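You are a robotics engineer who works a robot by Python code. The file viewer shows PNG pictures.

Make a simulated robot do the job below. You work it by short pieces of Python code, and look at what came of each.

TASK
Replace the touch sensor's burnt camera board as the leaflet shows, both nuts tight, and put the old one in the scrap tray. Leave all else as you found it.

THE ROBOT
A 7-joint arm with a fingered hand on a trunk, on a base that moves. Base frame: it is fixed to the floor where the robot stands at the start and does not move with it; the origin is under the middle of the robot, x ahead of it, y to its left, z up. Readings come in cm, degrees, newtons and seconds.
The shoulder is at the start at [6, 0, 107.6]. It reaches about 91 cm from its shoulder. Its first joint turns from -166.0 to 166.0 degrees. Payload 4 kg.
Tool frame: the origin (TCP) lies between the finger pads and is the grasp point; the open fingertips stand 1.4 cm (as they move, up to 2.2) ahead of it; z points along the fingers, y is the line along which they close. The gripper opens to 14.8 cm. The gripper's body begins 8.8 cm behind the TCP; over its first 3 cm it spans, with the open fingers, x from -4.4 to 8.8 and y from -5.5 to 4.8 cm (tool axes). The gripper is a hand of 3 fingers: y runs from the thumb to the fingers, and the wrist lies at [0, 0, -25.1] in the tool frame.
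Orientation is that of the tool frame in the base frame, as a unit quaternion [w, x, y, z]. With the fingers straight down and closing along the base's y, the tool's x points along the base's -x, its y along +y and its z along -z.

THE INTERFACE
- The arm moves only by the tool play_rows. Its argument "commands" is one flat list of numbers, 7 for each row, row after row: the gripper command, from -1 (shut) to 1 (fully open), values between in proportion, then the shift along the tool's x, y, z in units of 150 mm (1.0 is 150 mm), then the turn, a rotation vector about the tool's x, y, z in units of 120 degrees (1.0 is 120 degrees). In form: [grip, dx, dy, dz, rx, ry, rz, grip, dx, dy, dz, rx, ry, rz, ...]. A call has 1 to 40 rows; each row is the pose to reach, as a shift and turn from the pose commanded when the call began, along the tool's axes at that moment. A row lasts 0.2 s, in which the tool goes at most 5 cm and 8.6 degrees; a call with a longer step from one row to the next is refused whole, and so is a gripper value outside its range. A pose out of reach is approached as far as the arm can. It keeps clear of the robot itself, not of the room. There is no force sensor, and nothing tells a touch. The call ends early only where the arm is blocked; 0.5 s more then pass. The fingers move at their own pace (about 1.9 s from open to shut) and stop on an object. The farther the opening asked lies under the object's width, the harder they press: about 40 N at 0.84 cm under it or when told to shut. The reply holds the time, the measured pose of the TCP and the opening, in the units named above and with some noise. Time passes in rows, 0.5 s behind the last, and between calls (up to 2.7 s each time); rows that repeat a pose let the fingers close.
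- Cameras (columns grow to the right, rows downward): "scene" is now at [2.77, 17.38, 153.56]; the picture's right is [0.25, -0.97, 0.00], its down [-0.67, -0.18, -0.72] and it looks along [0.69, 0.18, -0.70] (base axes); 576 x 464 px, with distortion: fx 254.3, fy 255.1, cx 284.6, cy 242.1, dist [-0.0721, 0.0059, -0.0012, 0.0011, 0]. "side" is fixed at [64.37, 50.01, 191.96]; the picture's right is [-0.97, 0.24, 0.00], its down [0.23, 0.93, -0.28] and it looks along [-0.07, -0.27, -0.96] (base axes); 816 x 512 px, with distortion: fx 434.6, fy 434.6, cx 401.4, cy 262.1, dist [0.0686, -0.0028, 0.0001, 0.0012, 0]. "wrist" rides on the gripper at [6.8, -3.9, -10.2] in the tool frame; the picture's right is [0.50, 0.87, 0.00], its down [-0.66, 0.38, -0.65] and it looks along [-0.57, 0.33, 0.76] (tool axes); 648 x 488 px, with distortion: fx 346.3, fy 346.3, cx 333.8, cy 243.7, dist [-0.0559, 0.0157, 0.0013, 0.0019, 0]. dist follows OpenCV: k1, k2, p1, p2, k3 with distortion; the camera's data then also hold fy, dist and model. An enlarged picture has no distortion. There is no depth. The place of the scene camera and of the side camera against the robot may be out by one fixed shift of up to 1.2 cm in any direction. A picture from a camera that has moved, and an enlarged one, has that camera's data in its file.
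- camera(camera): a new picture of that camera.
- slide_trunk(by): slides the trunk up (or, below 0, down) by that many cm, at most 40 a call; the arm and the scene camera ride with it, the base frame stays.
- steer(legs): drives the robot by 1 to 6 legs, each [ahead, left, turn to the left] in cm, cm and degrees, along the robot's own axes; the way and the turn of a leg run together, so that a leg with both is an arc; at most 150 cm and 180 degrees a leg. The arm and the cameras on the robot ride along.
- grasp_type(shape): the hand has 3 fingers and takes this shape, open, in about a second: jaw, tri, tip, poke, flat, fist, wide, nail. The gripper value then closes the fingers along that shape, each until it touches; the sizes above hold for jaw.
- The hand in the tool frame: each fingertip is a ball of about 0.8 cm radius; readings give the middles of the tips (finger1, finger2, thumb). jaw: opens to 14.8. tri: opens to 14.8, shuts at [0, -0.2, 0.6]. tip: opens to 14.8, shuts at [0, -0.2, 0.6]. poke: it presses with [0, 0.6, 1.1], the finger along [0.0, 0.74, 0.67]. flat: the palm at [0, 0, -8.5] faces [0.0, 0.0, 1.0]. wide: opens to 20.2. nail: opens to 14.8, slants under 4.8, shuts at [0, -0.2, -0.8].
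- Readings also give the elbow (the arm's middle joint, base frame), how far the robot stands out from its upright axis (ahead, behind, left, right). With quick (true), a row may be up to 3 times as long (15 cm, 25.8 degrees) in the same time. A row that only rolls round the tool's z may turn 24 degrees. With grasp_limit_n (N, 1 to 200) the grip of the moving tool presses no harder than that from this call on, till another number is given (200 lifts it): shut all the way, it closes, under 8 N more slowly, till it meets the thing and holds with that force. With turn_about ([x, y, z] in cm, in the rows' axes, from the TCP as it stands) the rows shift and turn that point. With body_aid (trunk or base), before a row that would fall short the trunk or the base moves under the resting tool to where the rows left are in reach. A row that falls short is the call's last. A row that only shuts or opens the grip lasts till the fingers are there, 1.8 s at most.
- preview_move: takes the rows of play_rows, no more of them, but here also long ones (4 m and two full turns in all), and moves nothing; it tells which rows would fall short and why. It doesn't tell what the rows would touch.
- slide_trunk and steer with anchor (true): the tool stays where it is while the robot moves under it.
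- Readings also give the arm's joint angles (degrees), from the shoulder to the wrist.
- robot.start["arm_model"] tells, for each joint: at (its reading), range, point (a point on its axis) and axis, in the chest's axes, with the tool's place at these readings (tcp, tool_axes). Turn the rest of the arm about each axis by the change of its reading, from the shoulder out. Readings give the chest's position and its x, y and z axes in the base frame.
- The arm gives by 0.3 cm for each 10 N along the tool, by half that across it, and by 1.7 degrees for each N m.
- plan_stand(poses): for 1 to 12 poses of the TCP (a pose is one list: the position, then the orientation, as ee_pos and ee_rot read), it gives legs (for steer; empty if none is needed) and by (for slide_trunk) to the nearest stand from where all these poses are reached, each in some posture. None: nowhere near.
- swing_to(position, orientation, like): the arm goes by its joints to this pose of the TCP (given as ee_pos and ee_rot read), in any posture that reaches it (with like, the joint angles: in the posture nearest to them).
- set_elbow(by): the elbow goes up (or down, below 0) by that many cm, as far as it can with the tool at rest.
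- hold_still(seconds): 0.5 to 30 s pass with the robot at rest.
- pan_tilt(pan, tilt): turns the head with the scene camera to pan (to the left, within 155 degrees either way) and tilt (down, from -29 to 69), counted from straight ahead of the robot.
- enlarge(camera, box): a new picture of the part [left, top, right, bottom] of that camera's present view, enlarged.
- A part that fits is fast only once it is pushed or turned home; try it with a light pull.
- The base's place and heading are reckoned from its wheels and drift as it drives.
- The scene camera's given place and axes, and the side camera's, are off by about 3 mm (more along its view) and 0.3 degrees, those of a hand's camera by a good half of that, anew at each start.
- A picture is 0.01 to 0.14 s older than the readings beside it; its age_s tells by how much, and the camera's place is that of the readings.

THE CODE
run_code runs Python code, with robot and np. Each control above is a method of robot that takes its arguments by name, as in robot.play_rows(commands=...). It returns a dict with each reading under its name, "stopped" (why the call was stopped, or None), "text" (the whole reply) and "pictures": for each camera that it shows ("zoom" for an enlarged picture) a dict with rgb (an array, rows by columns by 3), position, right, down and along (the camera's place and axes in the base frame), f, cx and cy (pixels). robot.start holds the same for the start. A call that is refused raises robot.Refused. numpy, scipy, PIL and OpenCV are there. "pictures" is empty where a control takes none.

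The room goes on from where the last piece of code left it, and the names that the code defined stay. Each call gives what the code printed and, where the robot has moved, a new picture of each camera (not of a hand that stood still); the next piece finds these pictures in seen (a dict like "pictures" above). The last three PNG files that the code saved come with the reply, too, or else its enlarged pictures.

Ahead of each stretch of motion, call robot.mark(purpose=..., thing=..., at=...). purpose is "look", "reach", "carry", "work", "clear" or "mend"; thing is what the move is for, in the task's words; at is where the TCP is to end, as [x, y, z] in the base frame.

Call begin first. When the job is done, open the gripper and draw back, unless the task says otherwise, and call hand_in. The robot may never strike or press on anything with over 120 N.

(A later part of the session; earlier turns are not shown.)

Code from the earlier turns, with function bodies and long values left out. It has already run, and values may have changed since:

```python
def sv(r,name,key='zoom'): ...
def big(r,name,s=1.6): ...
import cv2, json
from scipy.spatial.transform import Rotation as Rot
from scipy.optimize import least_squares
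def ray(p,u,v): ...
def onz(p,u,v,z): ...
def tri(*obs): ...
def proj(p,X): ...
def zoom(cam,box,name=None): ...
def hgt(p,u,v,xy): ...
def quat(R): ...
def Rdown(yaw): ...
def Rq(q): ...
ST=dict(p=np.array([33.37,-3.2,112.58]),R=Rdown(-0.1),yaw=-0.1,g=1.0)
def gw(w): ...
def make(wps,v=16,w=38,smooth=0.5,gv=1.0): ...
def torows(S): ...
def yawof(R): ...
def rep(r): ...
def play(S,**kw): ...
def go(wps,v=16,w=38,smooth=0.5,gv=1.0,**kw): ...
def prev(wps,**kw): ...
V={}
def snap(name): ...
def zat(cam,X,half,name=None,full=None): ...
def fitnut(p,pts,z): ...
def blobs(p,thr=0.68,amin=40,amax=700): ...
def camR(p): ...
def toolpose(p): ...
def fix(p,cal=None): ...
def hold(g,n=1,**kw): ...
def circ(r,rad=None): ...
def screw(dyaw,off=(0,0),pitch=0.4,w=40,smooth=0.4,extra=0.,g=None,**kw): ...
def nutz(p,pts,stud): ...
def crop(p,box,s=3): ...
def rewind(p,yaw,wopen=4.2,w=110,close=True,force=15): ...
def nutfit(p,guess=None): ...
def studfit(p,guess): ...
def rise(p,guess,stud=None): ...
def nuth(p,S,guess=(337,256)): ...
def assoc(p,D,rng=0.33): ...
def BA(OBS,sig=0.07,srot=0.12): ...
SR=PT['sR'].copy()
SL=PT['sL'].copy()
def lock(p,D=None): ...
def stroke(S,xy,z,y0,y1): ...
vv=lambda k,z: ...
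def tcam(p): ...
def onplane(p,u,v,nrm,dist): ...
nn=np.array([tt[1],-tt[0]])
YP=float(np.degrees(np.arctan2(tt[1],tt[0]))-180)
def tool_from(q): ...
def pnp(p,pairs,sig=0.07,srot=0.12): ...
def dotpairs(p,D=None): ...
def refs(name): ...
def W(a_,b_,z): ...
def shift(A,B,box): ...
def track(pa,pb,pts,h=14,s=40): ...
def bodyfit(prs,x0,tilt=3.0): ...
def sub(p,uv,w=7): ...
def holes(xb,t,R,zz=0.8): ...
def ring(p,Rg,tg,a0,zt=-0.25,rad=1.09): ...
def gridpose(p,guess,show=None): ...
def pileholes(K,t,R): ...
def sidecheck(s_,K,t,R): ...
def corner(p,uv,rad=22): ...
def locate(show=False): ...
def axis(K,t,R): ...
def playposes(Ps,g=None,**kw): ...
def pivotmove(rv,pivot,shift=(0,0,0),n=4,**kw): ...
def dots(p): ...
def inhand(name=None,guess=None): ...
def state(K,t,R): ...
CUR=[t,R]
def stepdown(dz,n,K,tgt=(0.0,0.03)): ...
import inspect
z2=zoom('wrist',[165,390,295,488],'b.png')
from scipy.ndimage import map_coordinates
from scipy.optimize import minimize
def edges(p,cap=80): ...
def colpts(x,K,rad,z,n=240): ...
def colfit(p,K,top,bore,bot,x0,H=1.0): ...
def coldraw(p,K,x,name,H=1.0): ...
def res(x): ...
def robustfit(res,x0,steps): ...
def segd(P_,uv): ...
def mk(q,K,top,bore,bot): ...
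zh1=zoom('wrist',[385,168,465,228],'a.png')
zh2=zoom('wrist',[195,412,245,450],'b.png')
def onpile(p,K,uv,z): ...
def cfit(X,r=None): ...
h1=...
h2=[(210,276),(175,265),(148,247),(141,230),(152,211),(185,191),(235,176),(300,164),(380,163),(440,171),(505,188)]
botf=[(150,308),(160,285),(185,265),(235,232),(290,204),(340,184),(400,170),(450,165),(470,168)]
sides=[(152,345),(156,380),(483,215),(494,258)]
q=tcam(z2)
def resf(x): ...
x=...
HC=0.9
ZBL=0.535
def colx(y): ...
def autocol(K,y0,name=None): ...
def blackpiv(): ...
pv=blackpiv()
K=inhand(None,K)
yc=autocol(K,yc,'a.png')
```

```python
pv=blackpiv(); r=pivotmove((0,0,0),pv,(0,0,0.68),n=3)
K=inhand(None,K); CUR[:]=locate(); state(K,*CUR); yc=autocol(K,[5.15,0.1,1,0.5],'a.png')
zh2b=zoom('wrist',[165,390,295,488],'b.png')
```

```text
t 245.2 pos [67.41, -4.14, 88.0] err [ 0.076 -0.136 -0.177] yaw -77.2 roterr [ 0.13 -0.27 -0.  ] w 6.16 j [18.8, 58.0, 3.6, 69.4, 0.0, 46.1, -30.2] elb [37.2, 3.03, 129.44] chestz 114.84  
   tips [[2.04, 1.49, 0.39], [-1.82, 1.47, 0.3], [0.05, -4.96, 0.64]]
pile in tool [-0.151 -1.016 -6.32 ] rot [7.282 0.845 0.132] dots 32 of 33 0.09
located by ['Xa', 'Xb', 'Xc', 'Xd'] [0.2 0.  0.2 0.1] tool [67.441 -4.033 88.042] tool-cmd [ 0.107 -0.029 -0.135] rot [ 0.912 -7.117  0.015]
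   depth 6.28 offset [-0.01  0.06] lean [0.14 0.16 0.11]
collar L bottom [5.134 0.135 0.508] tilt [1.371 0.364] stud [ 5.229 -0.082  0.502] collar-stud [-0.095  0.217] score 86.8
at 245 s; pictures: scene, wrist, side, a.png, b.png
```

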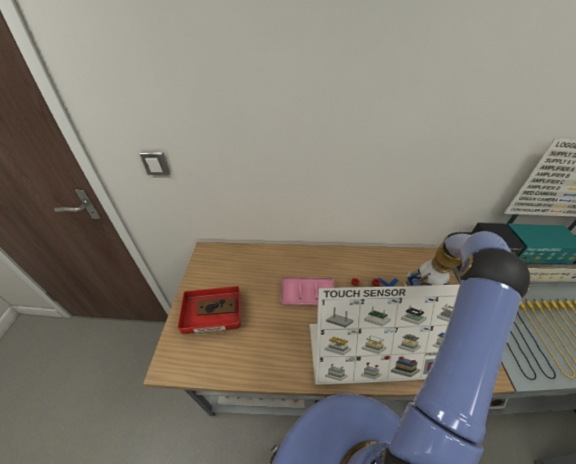

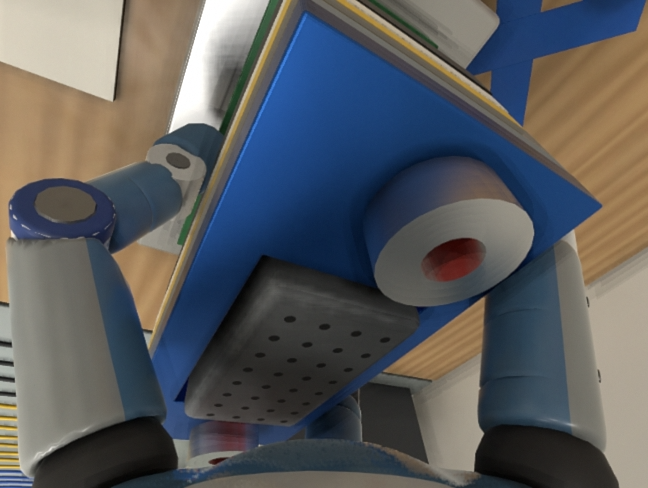

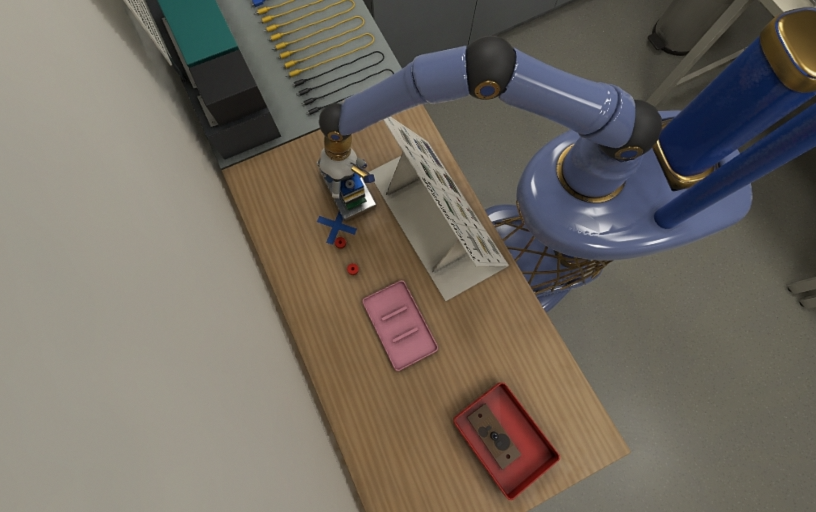

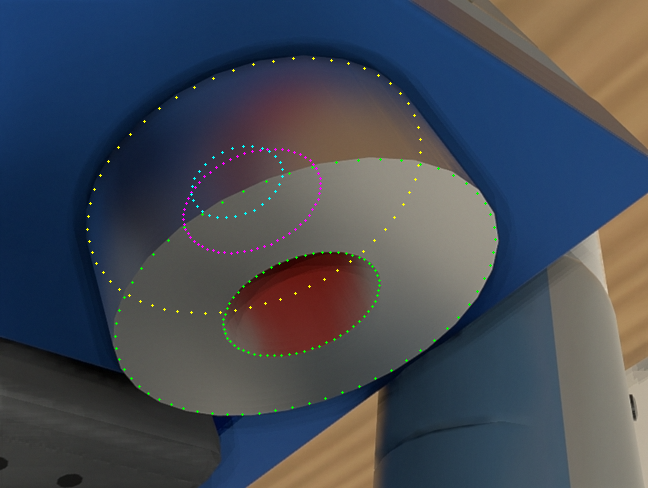

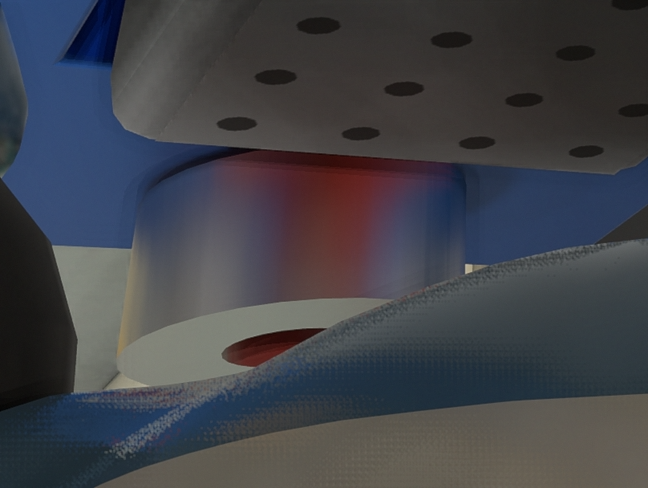

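```python
def autofar(K,y0,name=None):
    p=zoom('wrist',[165,390,295,488]); q=tcam(p); E=edges(p,40); H_,W_=E.shape
    # visible part: between the gel's edge and the palm's edge
    palm=np.array([[0,405],[130,385],[240,368],[330,320],[420,285],[520,255],[648,235]],float)
    def cost(y,Ei):
        x=colx(y); T=proj(q,colpts(x,K,1.1,0,80)); B=proj(q,colpts(x,K,1.1,HC,80)); bo=proj(q,colpts(x,K,0.456,0,40))
        up=B.mean(0)-T.mean(0); s=np.array([up[1],-up[0]]); i,j=np.argmax(B@s),np.argmin(B@s); l=np.linspace(0,1,20)[:,None]
        uv=np.vstack([T,bo,B[(B-B.mean(0))@up>0],B[i]*(1-l)+T[i]*l,B[j]*(1-l)+T[j]*l])
        uv=uv[(uv[:,1]<np.interp(uv[:,0],*palm.T)-8)&(uv[:,1]>145+0.055*(uv[:,0]-150)+8)]
        return -map_coordinates(Ei,[uv[:,1],uv[:,0]],order=1).mean()
    Eb=cv2.GaussianBlur(E,(0,0),3); C=[]
    for dx in (-.1,0,.1):
        for dy in np.arange(-.25,.26,.05):
            y=np.array(y0)+[dx,dy,0,0]; C.append((cost(y,Eb),y))
    C.sort(key=lambda c:c[0]); best=None
    for _,y in C[:4]:
        for Ei,s in ((Eb,1),(cv2.GaussianBlur(E,(0,0),1.2),0.3)):
            o=minimize(cost,y,args=(Ei,),method='Nelder-Mead',options=dict(initial_simplex=y+s*np.vstack([np.zeros(4),np.diag([.04,.04,2,2])]),xatol=2e-3,fatol=1e-2)); y=o.x
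        if best is None or o.fun<best.fun: best=o
    x=colx(best.x); b=x[:3]+Rot.from_rotvec([x[3],x[4],0],degrees=True).apply([0,0,HC]); t,R=CUR; s=K[0].T@(R.T@(SR-t)-K[1])
    print('collar R bottom',b,'tilt',x[3:],'stud',s,'collar-stud',(b-s)[:2],'score %.1f'%-best.fun)
    if name: coldraw(p,K,x,name,HC)
    return best.x
yr=autofar(K,[-5.15,0.1,1,-0.5])
pv=blackpiv(); A=Rdown(YP); Ps=[]
for up,s in ((0.15,0),(0.27,0.15),(0.27,0.7),(0.27,1.0)):
    Q=Rot.from_rotvec(A@np.array([-1.2,0,0])*s,degrees=True).as_matrix(); Ps.append((pv+Q@(ST['p']-pv)+np.r_[-0.2*s*nn,up],Q@ST['R']))
r=playposes(Ps)
K=inhand(None,K); CUR[:]=locate(); state(K,*CUR); yc=autocol(K,[5.13,0.13,0.5,0.2],'a.png'); yr=autofar(K,[*yr[:2],0.5,0],'b.png')
```

```text
collar R bottom [-5.149  0.136  0.487] tilt [ 2.459 -0.427] stud [-5.195 -0.063  0.479] collar-stud [0.046 0.198] score 33.7
t 246.2 pos [67.33, -4.07, 88.25] err [ 0.195 -0.021 -0.233] yaw -77.2 roterr [ 0.03  0.18 -0.07] w 6.19 j [19.3, 57.0, 3.9, 70.8, 0.3, 44.9, -30.6] elb [36.85, 2.87, 130.2] chestz 114.74  
   tips [[2.04, 1.49, 0.39], [-1.82, 1.5, 0.38], [0.05, -4.96, 0.64]]
pile in tool [-0.157 -0.943 -6.315] rot [7.775 0.899 0.001] dots 32 of 33 0.09
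located by ['Xa', 'Xb', 'Xc', 'Xd'] [0.2 0.  0.1 0.1] tool [67.399 -4.04  88.313] tool-cmd [ 0.264  0.009 -0.169] rot [ 1.074 -8.007  0.008]
   depth 6.03 offset [-0.01  0.02] lean [-0.27  0.17 -0.02]
collar L bottom [5.129 0.153 0.529] tilt [-0.124 -0.27 ] stud [ 5.226 -0.009  0.751] collar-stud [-0.097  0.161] score 83.0
collar R bottom [-5.138  0.149  0.524] tilt [0.466 0.356] stud [-5.197 -0.012  0.726] collar-stud [0.059 0.162] score 33.9
at 246 s; pictures: scene, wrist, side, a.png, b.png
```

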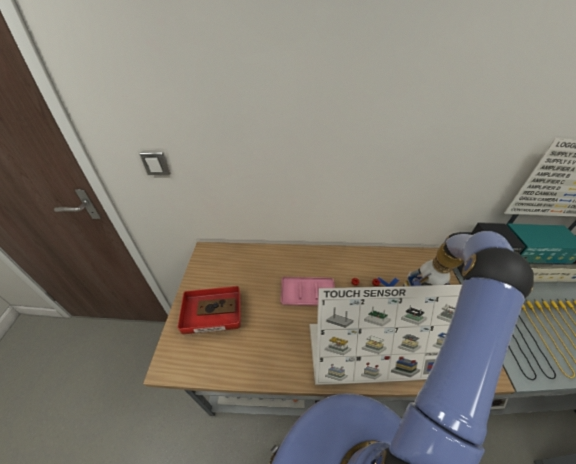

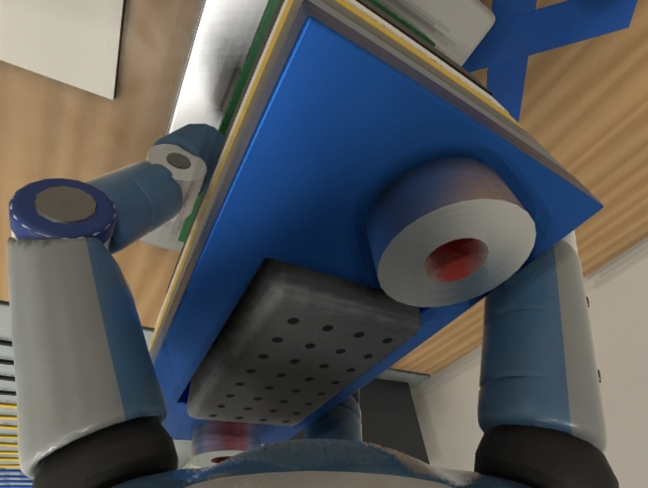

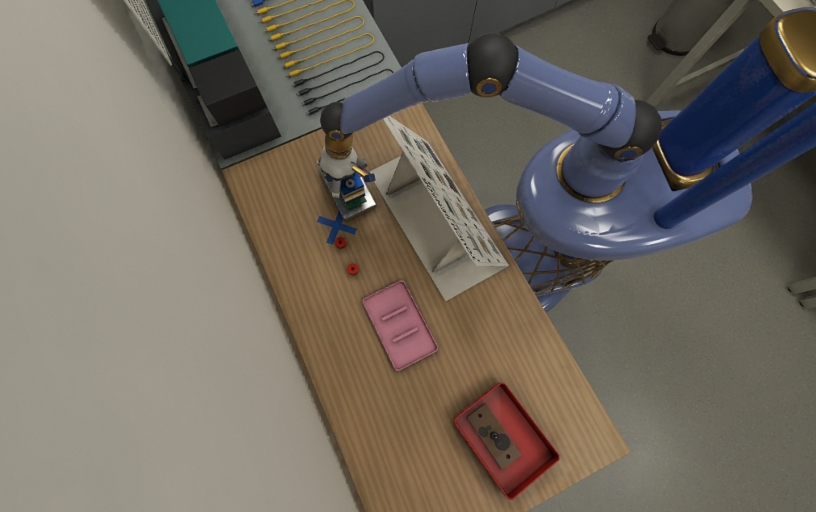

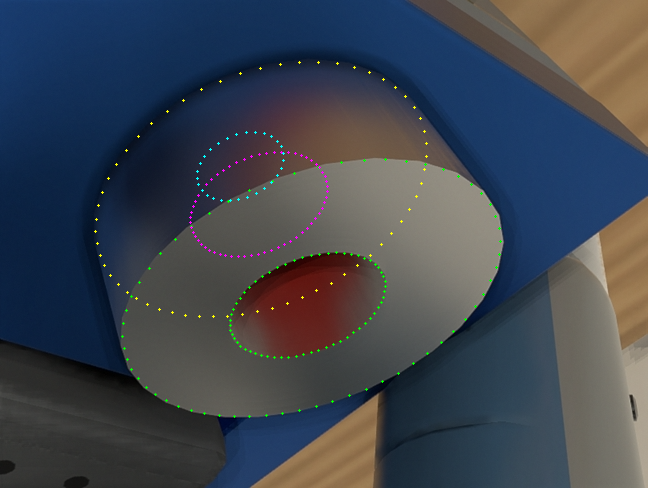

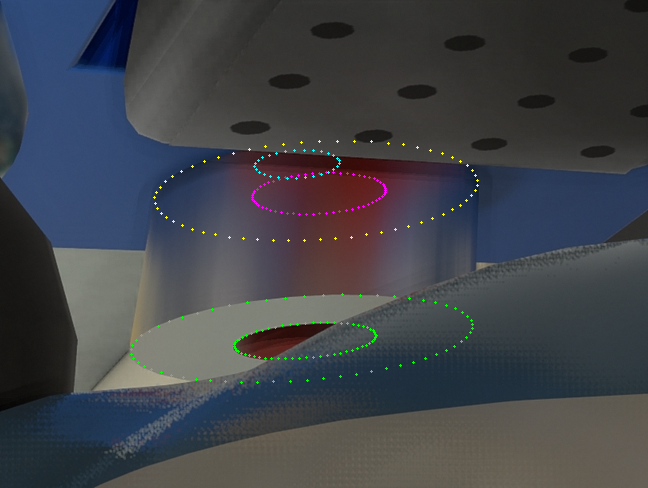

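```python
def meas(gl,gr):
    global K,yc,yr
    K=inhand(None,K); CUR[:]=locate(); d=state(K,*CUR)[0]; yc=autocol(K,gl,'a.png'); yr=autofar(K,gr,'b.png'); return d
pv=blackpiv(); r=pivotmove((0,0,0),pv,(0,0,-0.75),n=3)
meas([5.08,0.28,9,4],[-5.1,0.28,9,-3])
```

```text
t 247.1 pos [67.29, -4.04, 87.75] err [0.155 0.009 0.017] yaw -77.2 roterr [-0.09  0.42  0.09] w 6.19 j [19.1, 57.7, 3.8, 70.6, 0.2, 44.6, -30.5] elb [37.39, 2.64, 129.63] chestz 114.74  
   tips [[2.04, 1.49, 0.39], [-1.82, 1.5, 0.38], [0.05, -4.96, 0.64]]
pile in tool [-0.161 -0.938 -6.329] rot [7.736 0.861 0.052] dots 32 of 32 0.08
located by ['Xa', 'Xb', 'Xc', 'Xd'] [0.1 0.1 0.1 0.1] tool [67.346 -4.045 87.737] tool-cmd [0.212 0.005 0.005] rot [ 1.004 -7.743  0.007]
   depth 6.59 offset [-0.01 -0.01] lean [-0.04  0.13  0.04]
collar L bottom [5.153 0.128 0.528] tilt [-0.029 -0.338] stud [5.225 0.01  0.194] collar-stud [-0.072  0.119] score 82.2
collar R bottom [-5.05   0.089  0.442] tilt [2.881 3.89 ] stud [-5.199  0.016  0.177] collar-stud [0.149 0.072] score 23.1
at 247 s; pictures: scene, wrist, side, a.png, b.png
```

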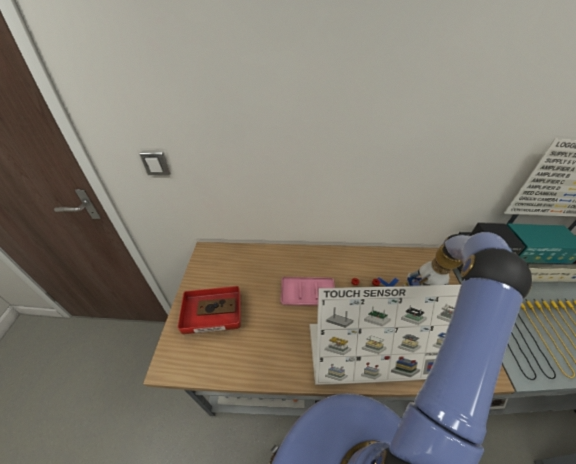

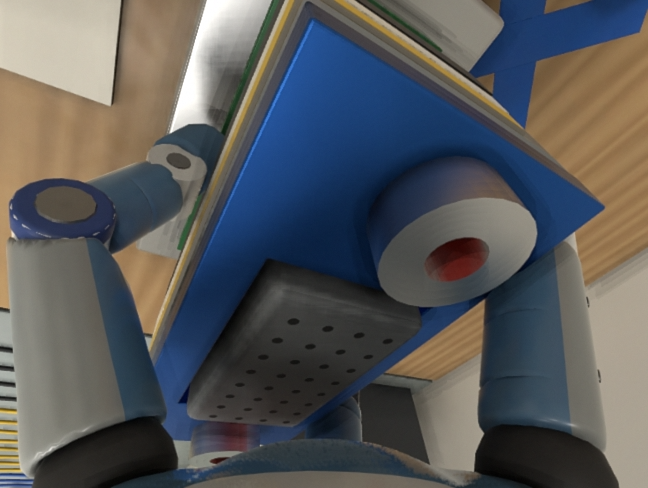

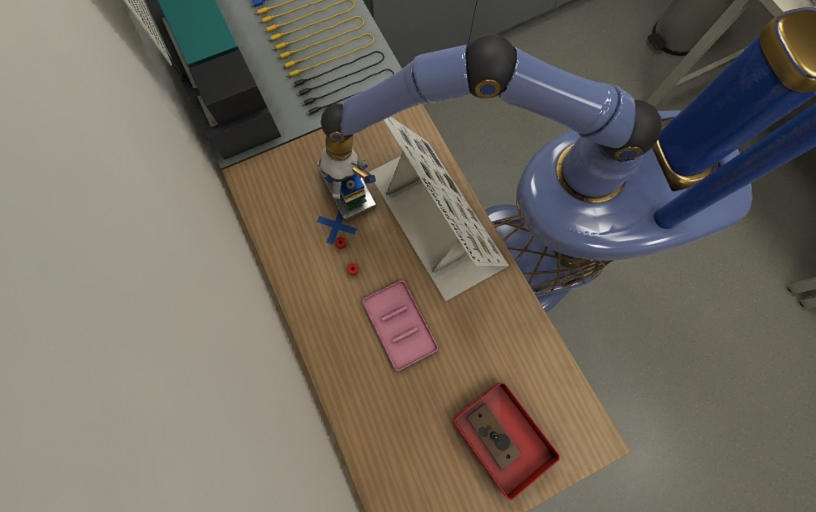

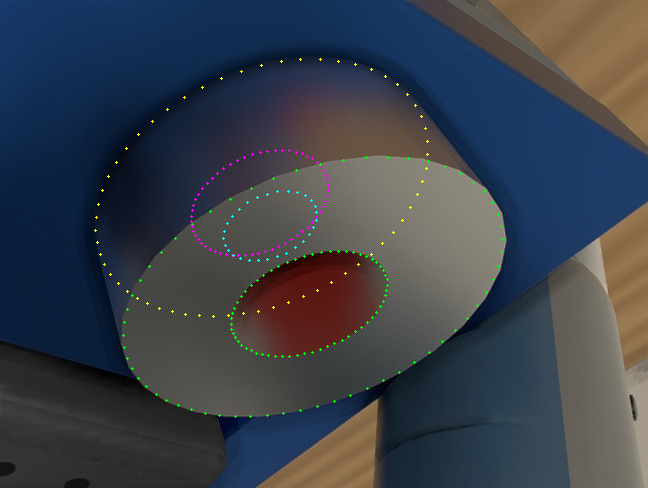

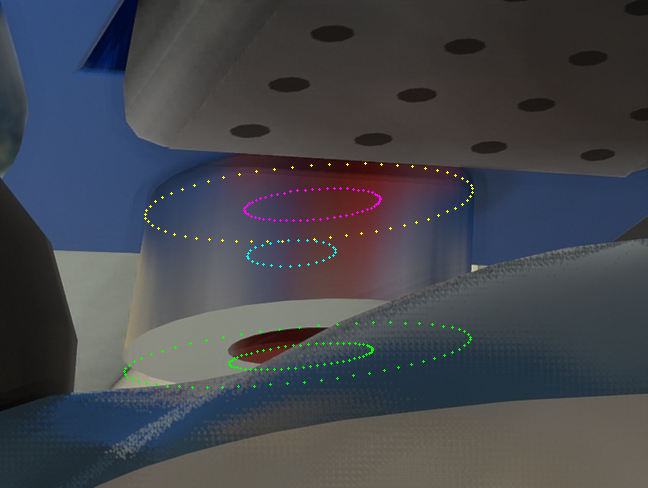

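```python
robot.mark(purpose='carry',thing='pile of plates and collars',at=[67.25,-4.05,86.2])
K,ok=stepdown(1.5,5,K); print(ok)
z=zoom('wrist',[335,135,585,335],'a.png')
z=zoom('side',[322,160,378,216],'c.png')
z=zoom('wrist',[100,60,320,280],'b.png')
```

```text
depth 6.59 offset [-0.01 -0.01] lean [-0.04  0.13  0.04]
t 248.3 pos [67.26, -4.17, 86.89] err [ 0.106 -0.124  0.658] yaw -77.2 roterr [-0.02  0.57  0.09] w 6.1 j [19.1, 59.0, 3.6, 70.0, 0.1, 44.2, -30.5] elb [37.37, 2.91, 128.93] chestz 114.96  
   tips [[2.0, 1.75, 0.27], [-1.7, 1.8, 0.34], [0.03, -4.7, 0.45]]
pile in tool [-0.165 -0.8   -6.398] rot [ 7.503  0.98  -0.079] dots 32 of 33 0.08
located by ['F', 'Xa', 'Xb', 'Xc'] [0.1 0.3 0.1 0.3] tool [67.251 -4.068 86.758] tool-cmd [ 0.097 -0.022  0.526] rot [ 0.888 -7.64  -0.029]
   depth 7.48 offset [0.   0.04] lean [-0.14  0.15 -0.06]
True
at 248 s; pictures: scene, wrist, side, a.png, c.png, b.png
```

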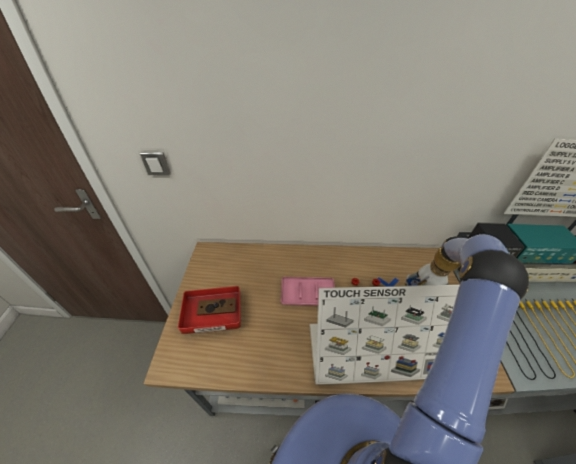

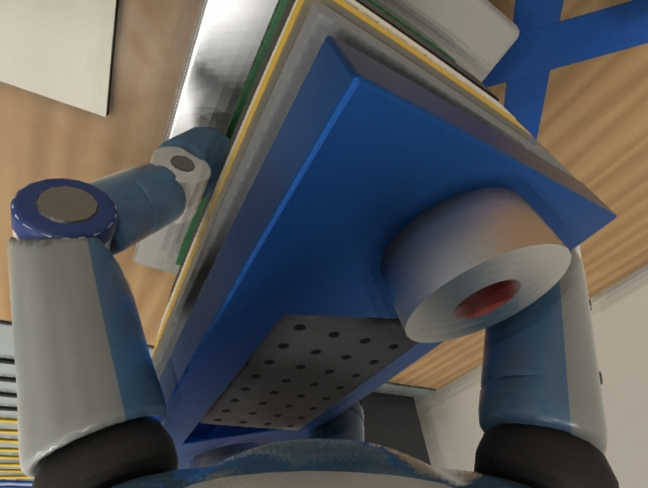

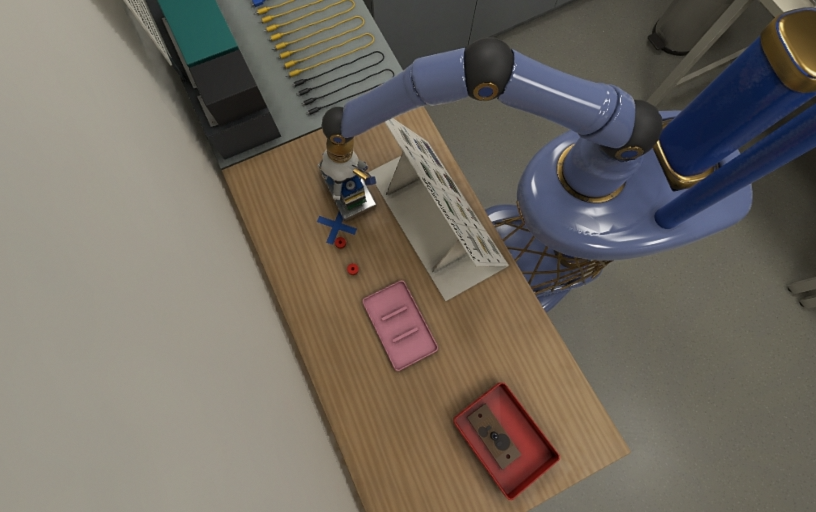

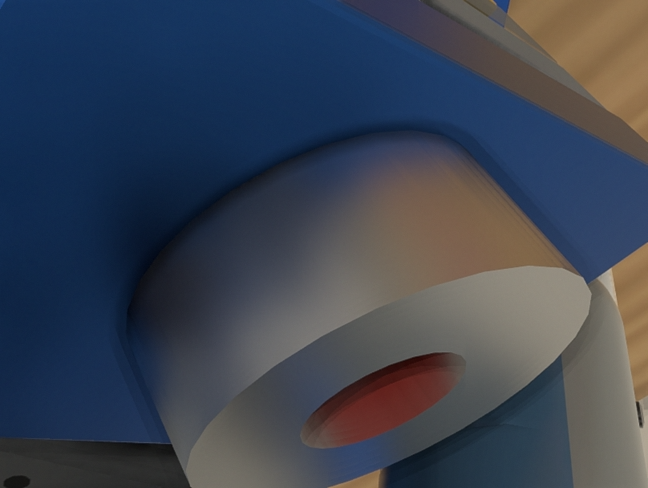

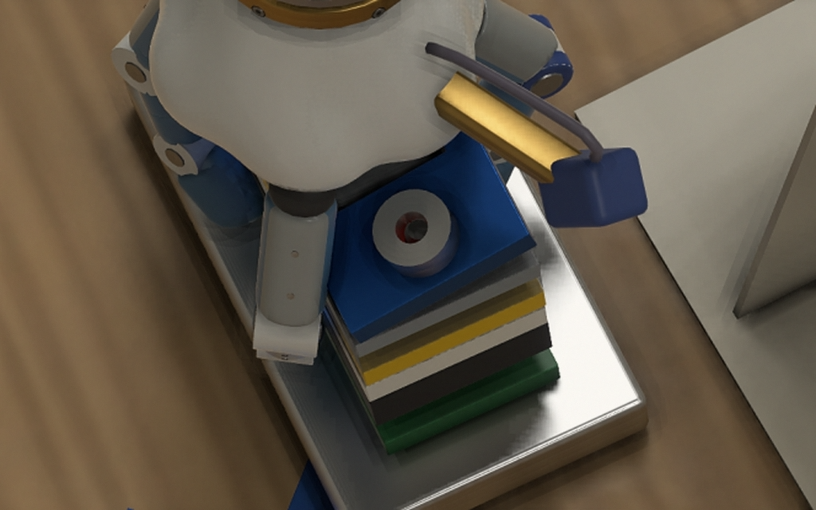

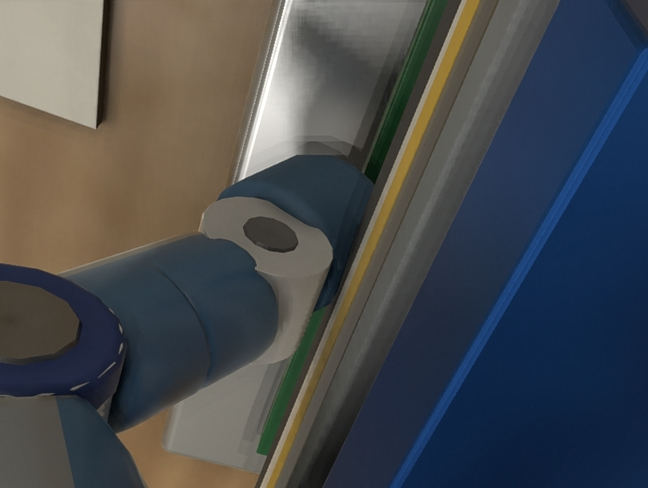

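```python
zc_=zoom('wrist',[335,150,615,360]); q=tcam(zc_); E=edges(zc_,40)
def cost5(x,Ei):
    c=0
    for rad,z,w_ in ((1.1,0,1),(0.456,0,0.6),(1.1,HC,0.8)):
        uv=proj(q,colpts(x,K,rad,z,60))
        if z>0:
            ctr=uv.mean(0); up=ctr-proj(q,colpts(x,K,rad,0,60)).mean(0); uv=uv[(uv-ctr)@up>0]
        c-=w_*map_coordinates(Ei,[uv[:,1],uv[:,0]],order=1).mean()
    return c
best=None; Eb=cv2.GaussianBlur(E,(0,0),5)
for z0 in (-0.9,-1.1):
  for y0 in (0.1,0.3):
    y=np.array([5.15,y0,z0,13,0.])
    for Ei,s in ((Eb,1),(cv2.GaussianBlur(E,(0,0),1.2),0.3)):
        o=minimize(cost5,y,args=(Ei,),method='Nelder-Mead',options=dict(initial_simplex=y+s*np.vstack([np.zeros(5),np.diag([.06,.06,.06,3,3])]),xatol=2e-3,fatol=1e-2)); y=o.x
    if best is None or o.fun<best.fun: best=o
x=best.x; t,R=CUR; print(x,best.fun,'bottom',x[:3]+Rot.from_rotvec([x[3],x[4],0],degrees=True).apply([0,0,HC]),'stud',K[0].T@(R.T@(SL-t)-K[1]))
coldraw(zc_,K,x,'a.png',HC)
z=zoom('side',[332,172,356,200],'b.png')
z=zoom('wrist',[160,340,420,488],'c.png')
```

```text
[ 5.217  0.176 -0.946 11.238 -0.182] -83.25985717773438 bottom [ 5.214  0.001 -0.063] stud [ 5.221 -0.022 -0.693]
at 248 s; pictures: a.png, b.png, c.png
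```

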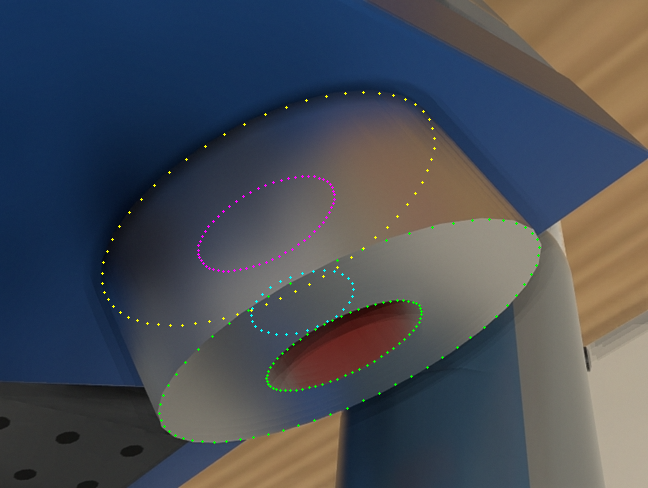

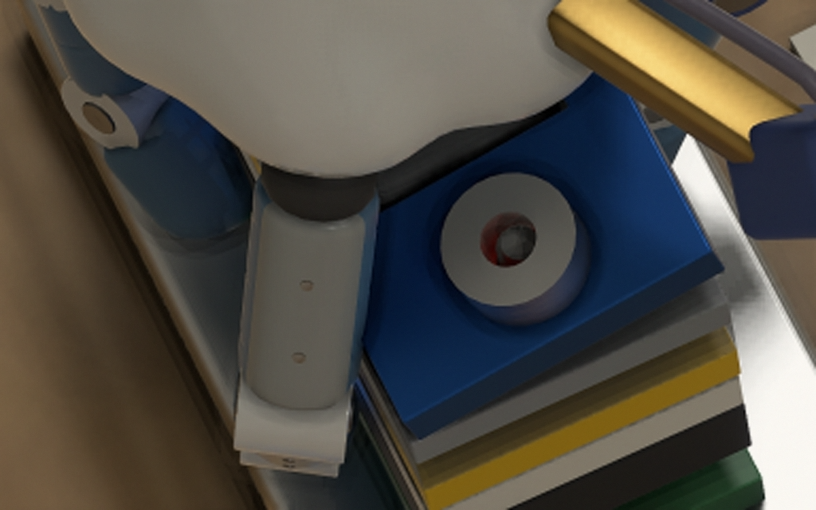

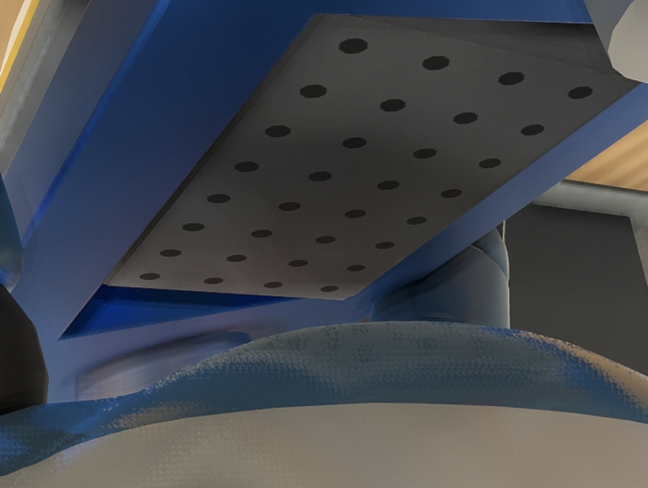

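```python
robot.mark(purpose='mend',thing='blue plate wedged on the studs',at=[67.2,-4.05,86.7])
t,R=CUR; pv=t+R@(K[1]+K[0]@np.array([0,0,6.0])); r=pivotmove((3.0,0,0),pv,(0,0.08,0.45),n=4)
K=inhand('b.png',K); CUR[:]=locate(); state(K,*CUR)
z=zoom('wrist',[335,150,615,360],'a.png')
z=zoom('side',[322,160,378,216],'c.png')
```

```text
t 249.3 pos [67.17, -4.16, 86.68] err [-0.021 -0.122  0.078] yaw -77.2 roterr [-0.02 -0.06  0.13] w 6.11 j [17.8, 60.3, 2.6, 66.9, -0.6, 47.9, -29.4] elb [37.83, 3.07, 128.23] chestz 114.93  
   tips [[2.0, 1.75, 0.27], [-1.76, 1.72, 0.31], [0.03, -4.7, 0.45]]
pile in tool [-0.206 -0.974 -6.425] rot [7.108 1.242 0.064] dots 32 of 33 0.09
located by ['F', 'Xa', 'Xb', 'Xc'] [0.1 0.2 0.1 0.3] tool [67.224 -4.065 86.671] tool-cmd [ 0.034 -0.027  0.069] rot [ 0.331 -5.233  0.087]
   depth 7.48 offset [-0.02 -0.02] lean [ 1.93  0.4  -0.03]
at 249 s; pictures: scene, wrist, side, b.png, a.png, c.png
```

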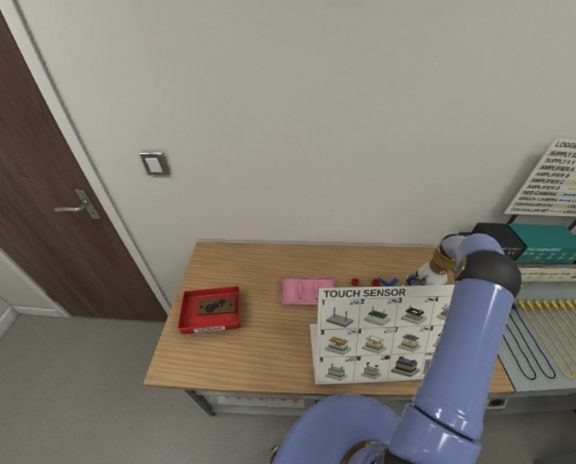

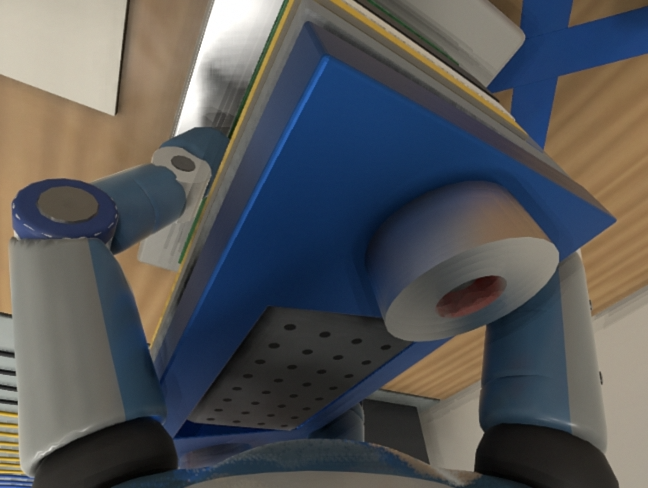

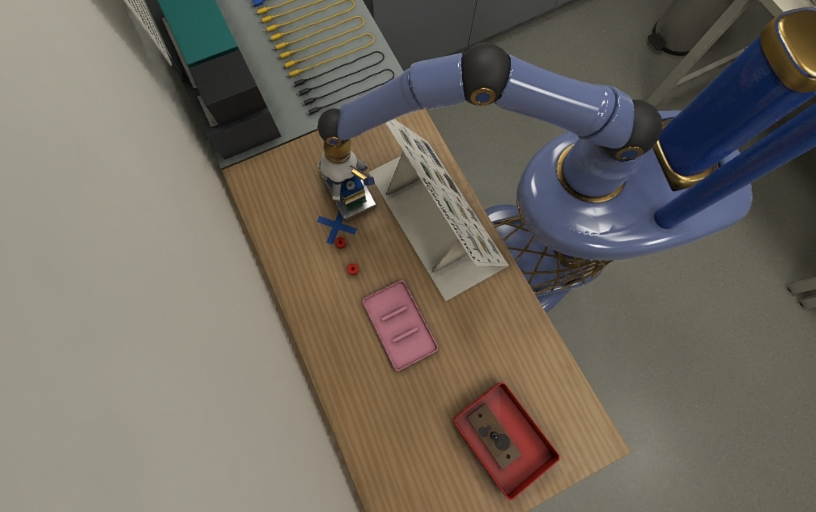

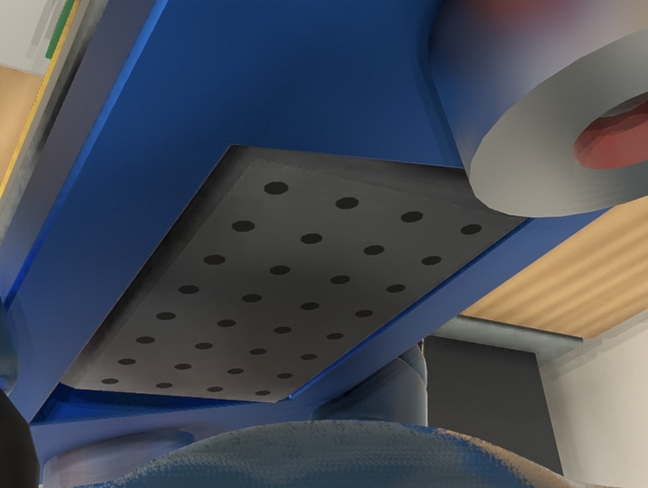

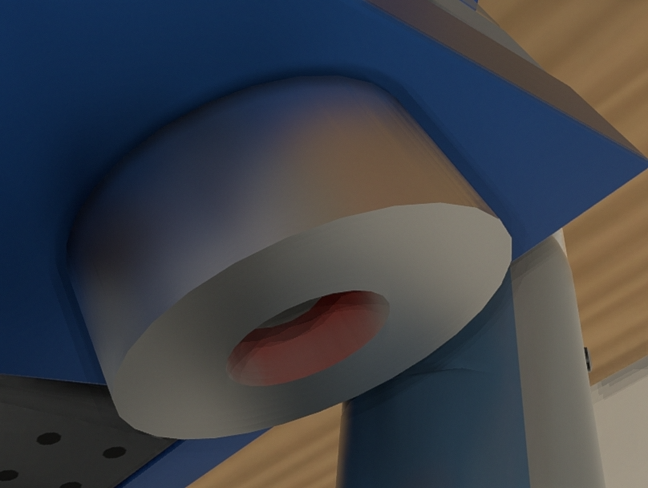

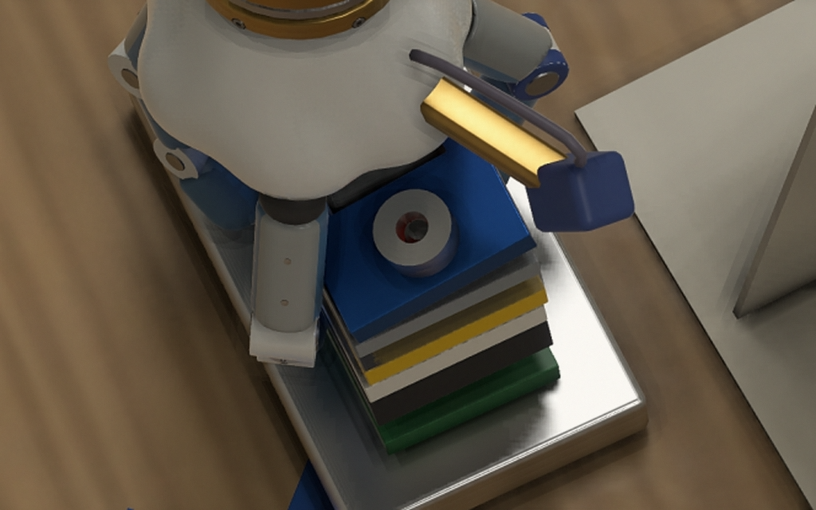

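```python
t,R=CUR; pv=t+R@(K[1]+K[0]@np.array([0,0,6.0])); r=pivotmove((0.3,0,0),pv,(0,0.0,0.6),n=3)
K=inhand('b.png',K); CUR[:]=locate(); state(K,*CUR)
z=zoom('wrist',[335,150,615,360],'a.png')
z=zoom('side',[322,160,378,216],'c.png')
```

```text
t 250.3 pos [67.15, -4.11, 87.17] err [-0.039 -0.072 -0.023] yaw -77.2 roterr [ 0.1   0.06 -0.11] w 6.11 j [17.6, 60.1, 2.4, 66.7, -0.6, 48.7, -29.0] elb [38.1, 3.46, 128.45] chestz 114.9  
   tips [[1.91, 1.82, 0.35], [-1.75, 1.81, 0.23], [0.03, -4.7, 0.45]]
pile in tool [-0.217 -0.98  -6.401] rot [ 7.058  1.217 -0.331] dots 32 of 32 0.09
located by ['F', 'Xa', 'Xb', 'Xc'] [0.  0.2 0.1 0.2] tool [67.22  -4.073 87.048] tool-cmd [ 0.031 -0.035 -0.145] rot [ 0.248 -4.86  -0.201]
   depth 7.12 offset [-0.03 -0.  ] lean [ 2.26  0.38 -0.13]
at 250 s; pictures: scene, wrist, side, b.png, a.png, c.png
```

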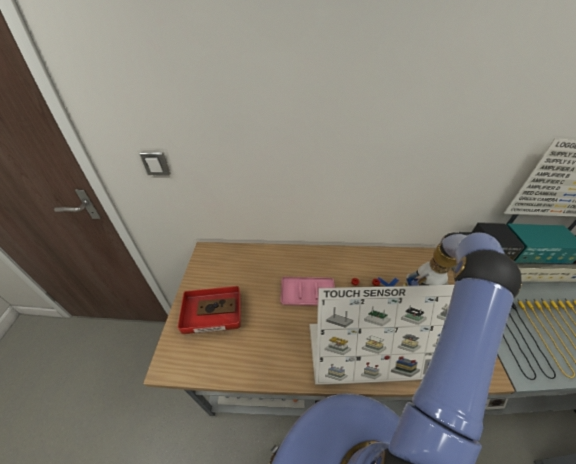

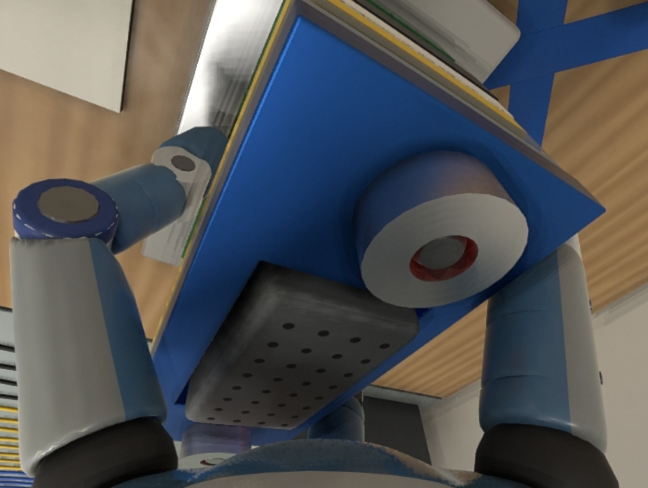

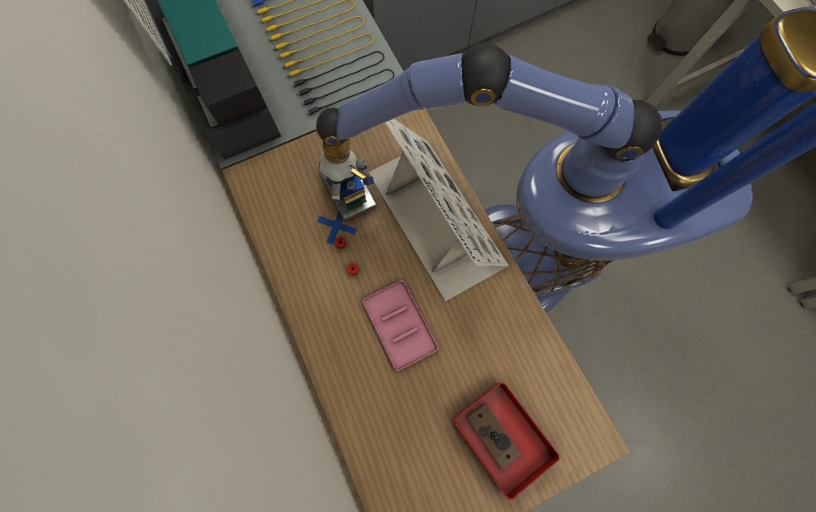

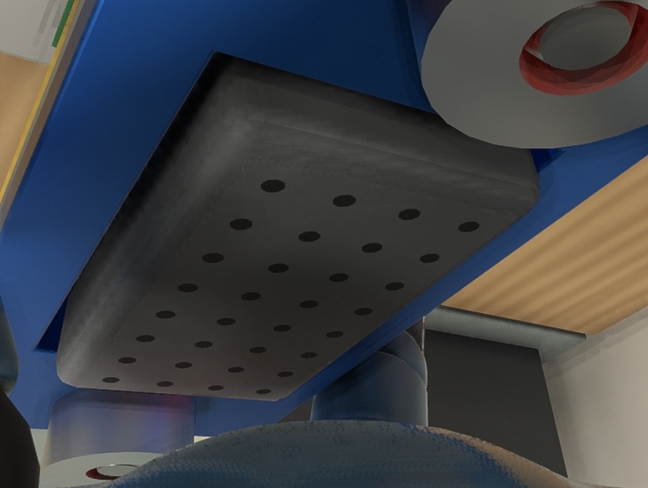

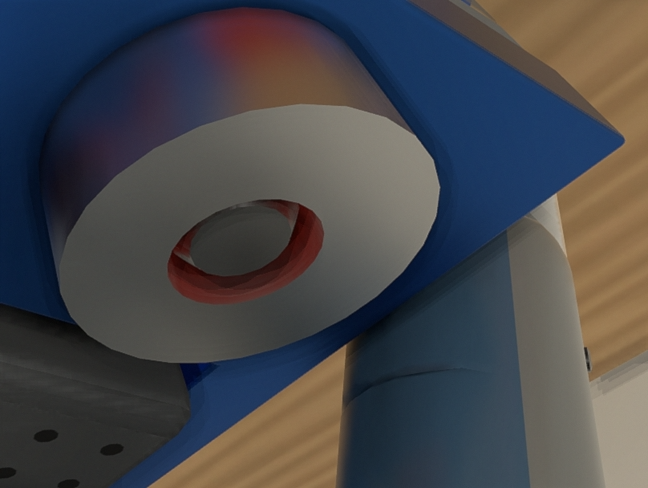

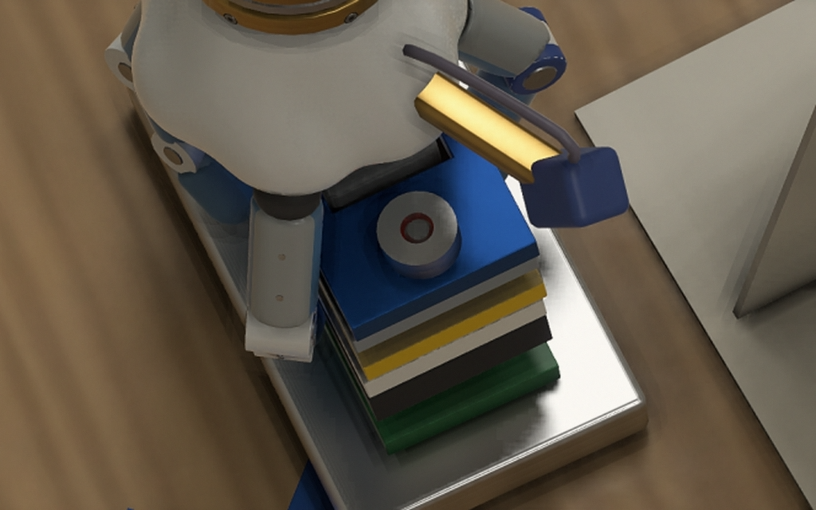

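```python
robot.mark(purpose='carry',thing='pile of plates and collars',at=[67.2,-4.05,85.7])
t,R=CUR; pv=t+R@(K[1]+K[0]@np.array([0,0,6.0])); r=pivotmove((0.0,0,0),pv,(0.02,0.03,-0.95),n=4)
K=inhand('b.png',K); CUR[:]=locate(); state(K,*CUR)
z=zoom('side',[322,160,378,216],'c.png')
```

```text
t 251.3 pos [67.11, -4.11, 86.54] err [-0.103 -0.098  0.297] yaw -77.2 roterr [-0.01  0.29 -0.12] w 6.1 j [17.6, 60.9, 2.4, 66.2, -0.7, 48.6, -29.0] elb [37.98, 3.15, 127.92] chestz 114.91  
   tips [[1.91, 1.82, 0.35], [-1.75, 1.81, 0.23], [0.03, -4.7, 0.45]]
pile in tool [-0.276 -0.962 -6.427] rot [ 7.165  1.614 -0.221] dots 32 of 34 0.08
located by ['Xa', 'Xb', 'Xc'] [0.2 0.1 0.1] tool [67.178 -4.063 86.524] tool-cmd [-0.036 -0.05   0.281] rot [ 0.152 -4.796 -0.153]
   depth 7.61 offset [-0.04 -0.03] lean [ 2.45  0.7  -0.08]
at 251 s; pictures: scene, wrist, side, b.png, c.png
```

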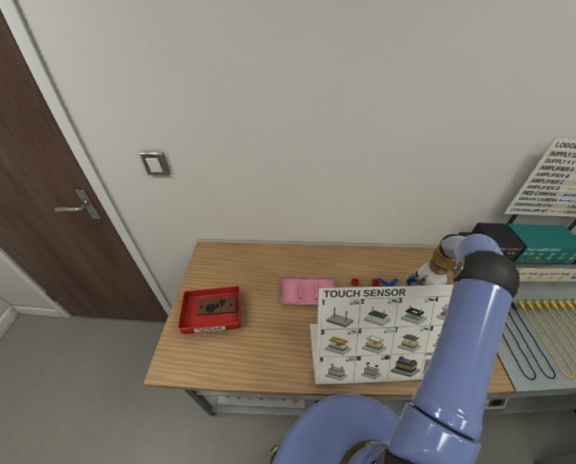

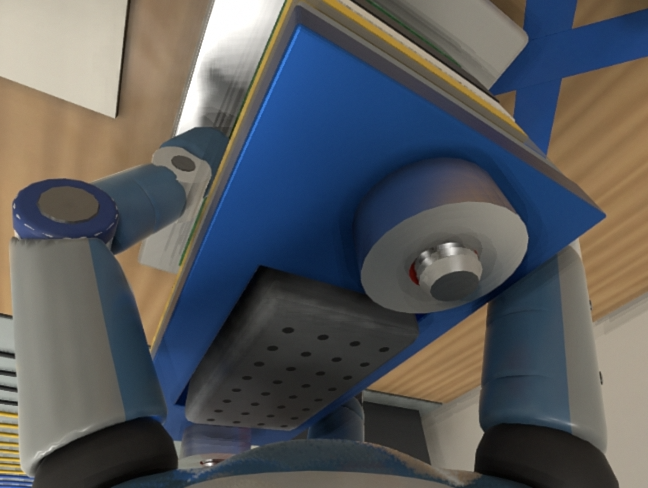

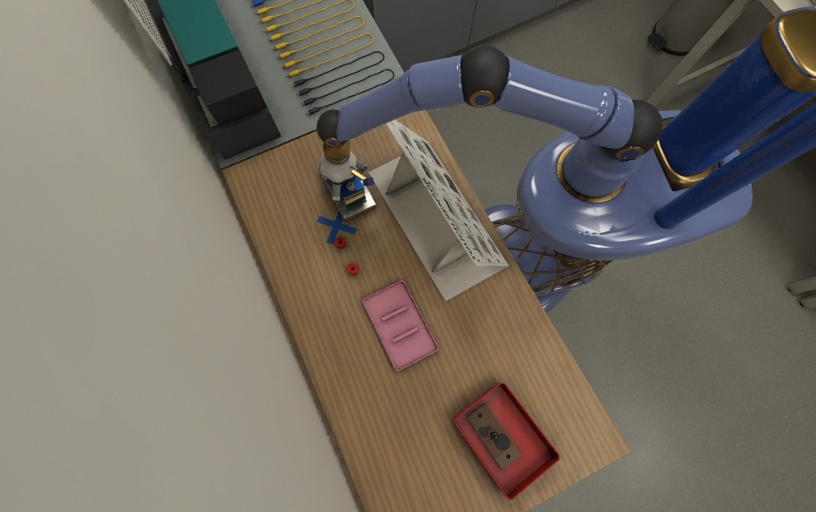

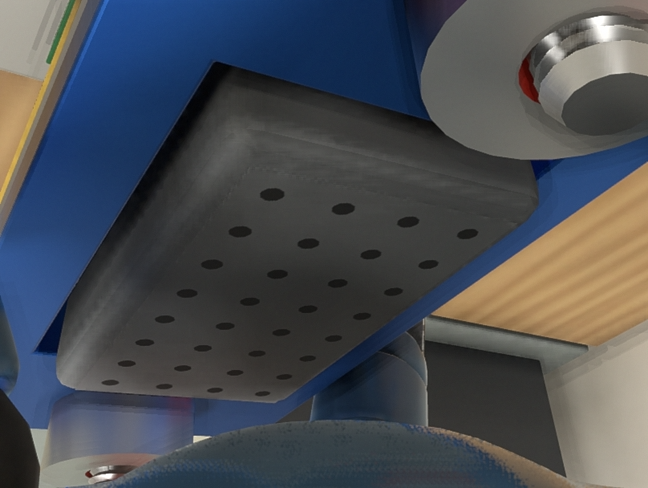

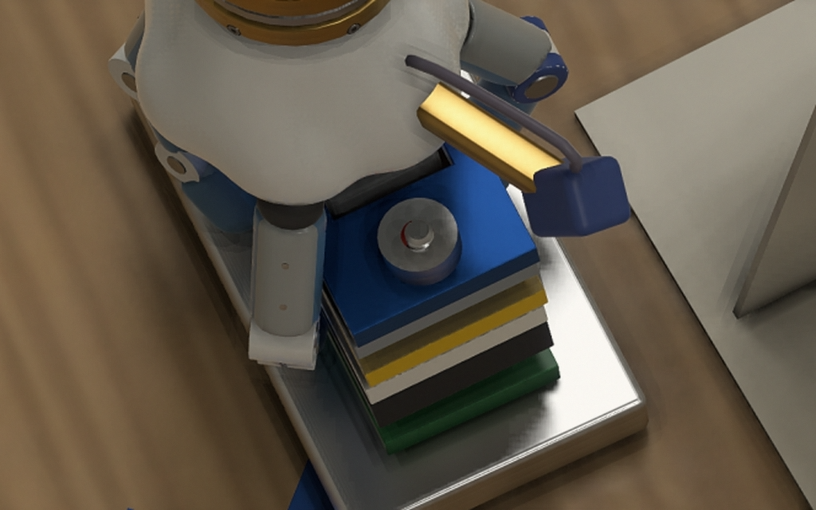

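```python
z=zoom('scene',[315,285,465,385],'a.png')
z=zoom('side',[455,395,535,475],'b.png')
z=zoom('wrist',[130,20,300,280],'c.png')
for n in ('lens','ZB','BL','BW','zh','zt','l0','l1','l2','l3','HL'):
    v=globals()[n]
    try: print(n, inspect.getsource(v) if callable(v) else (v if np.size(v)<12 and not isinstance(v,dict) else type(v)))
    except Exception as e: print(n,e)
print(list(V.keys()))
```

```text
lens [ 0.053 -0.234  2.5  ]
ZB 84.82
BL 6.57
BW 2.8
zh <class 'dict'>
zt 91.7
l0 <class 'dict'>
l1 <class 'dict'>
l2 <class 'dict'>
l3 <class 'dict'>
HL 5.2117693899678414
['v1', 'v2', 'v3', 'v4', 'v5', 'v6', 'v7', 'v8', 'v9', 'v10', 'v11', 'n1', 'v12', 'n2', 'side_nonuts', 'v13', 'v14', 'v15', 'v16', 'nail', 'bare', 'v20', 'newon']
at 251 s; pictures: a.png, b.png, c.png
```

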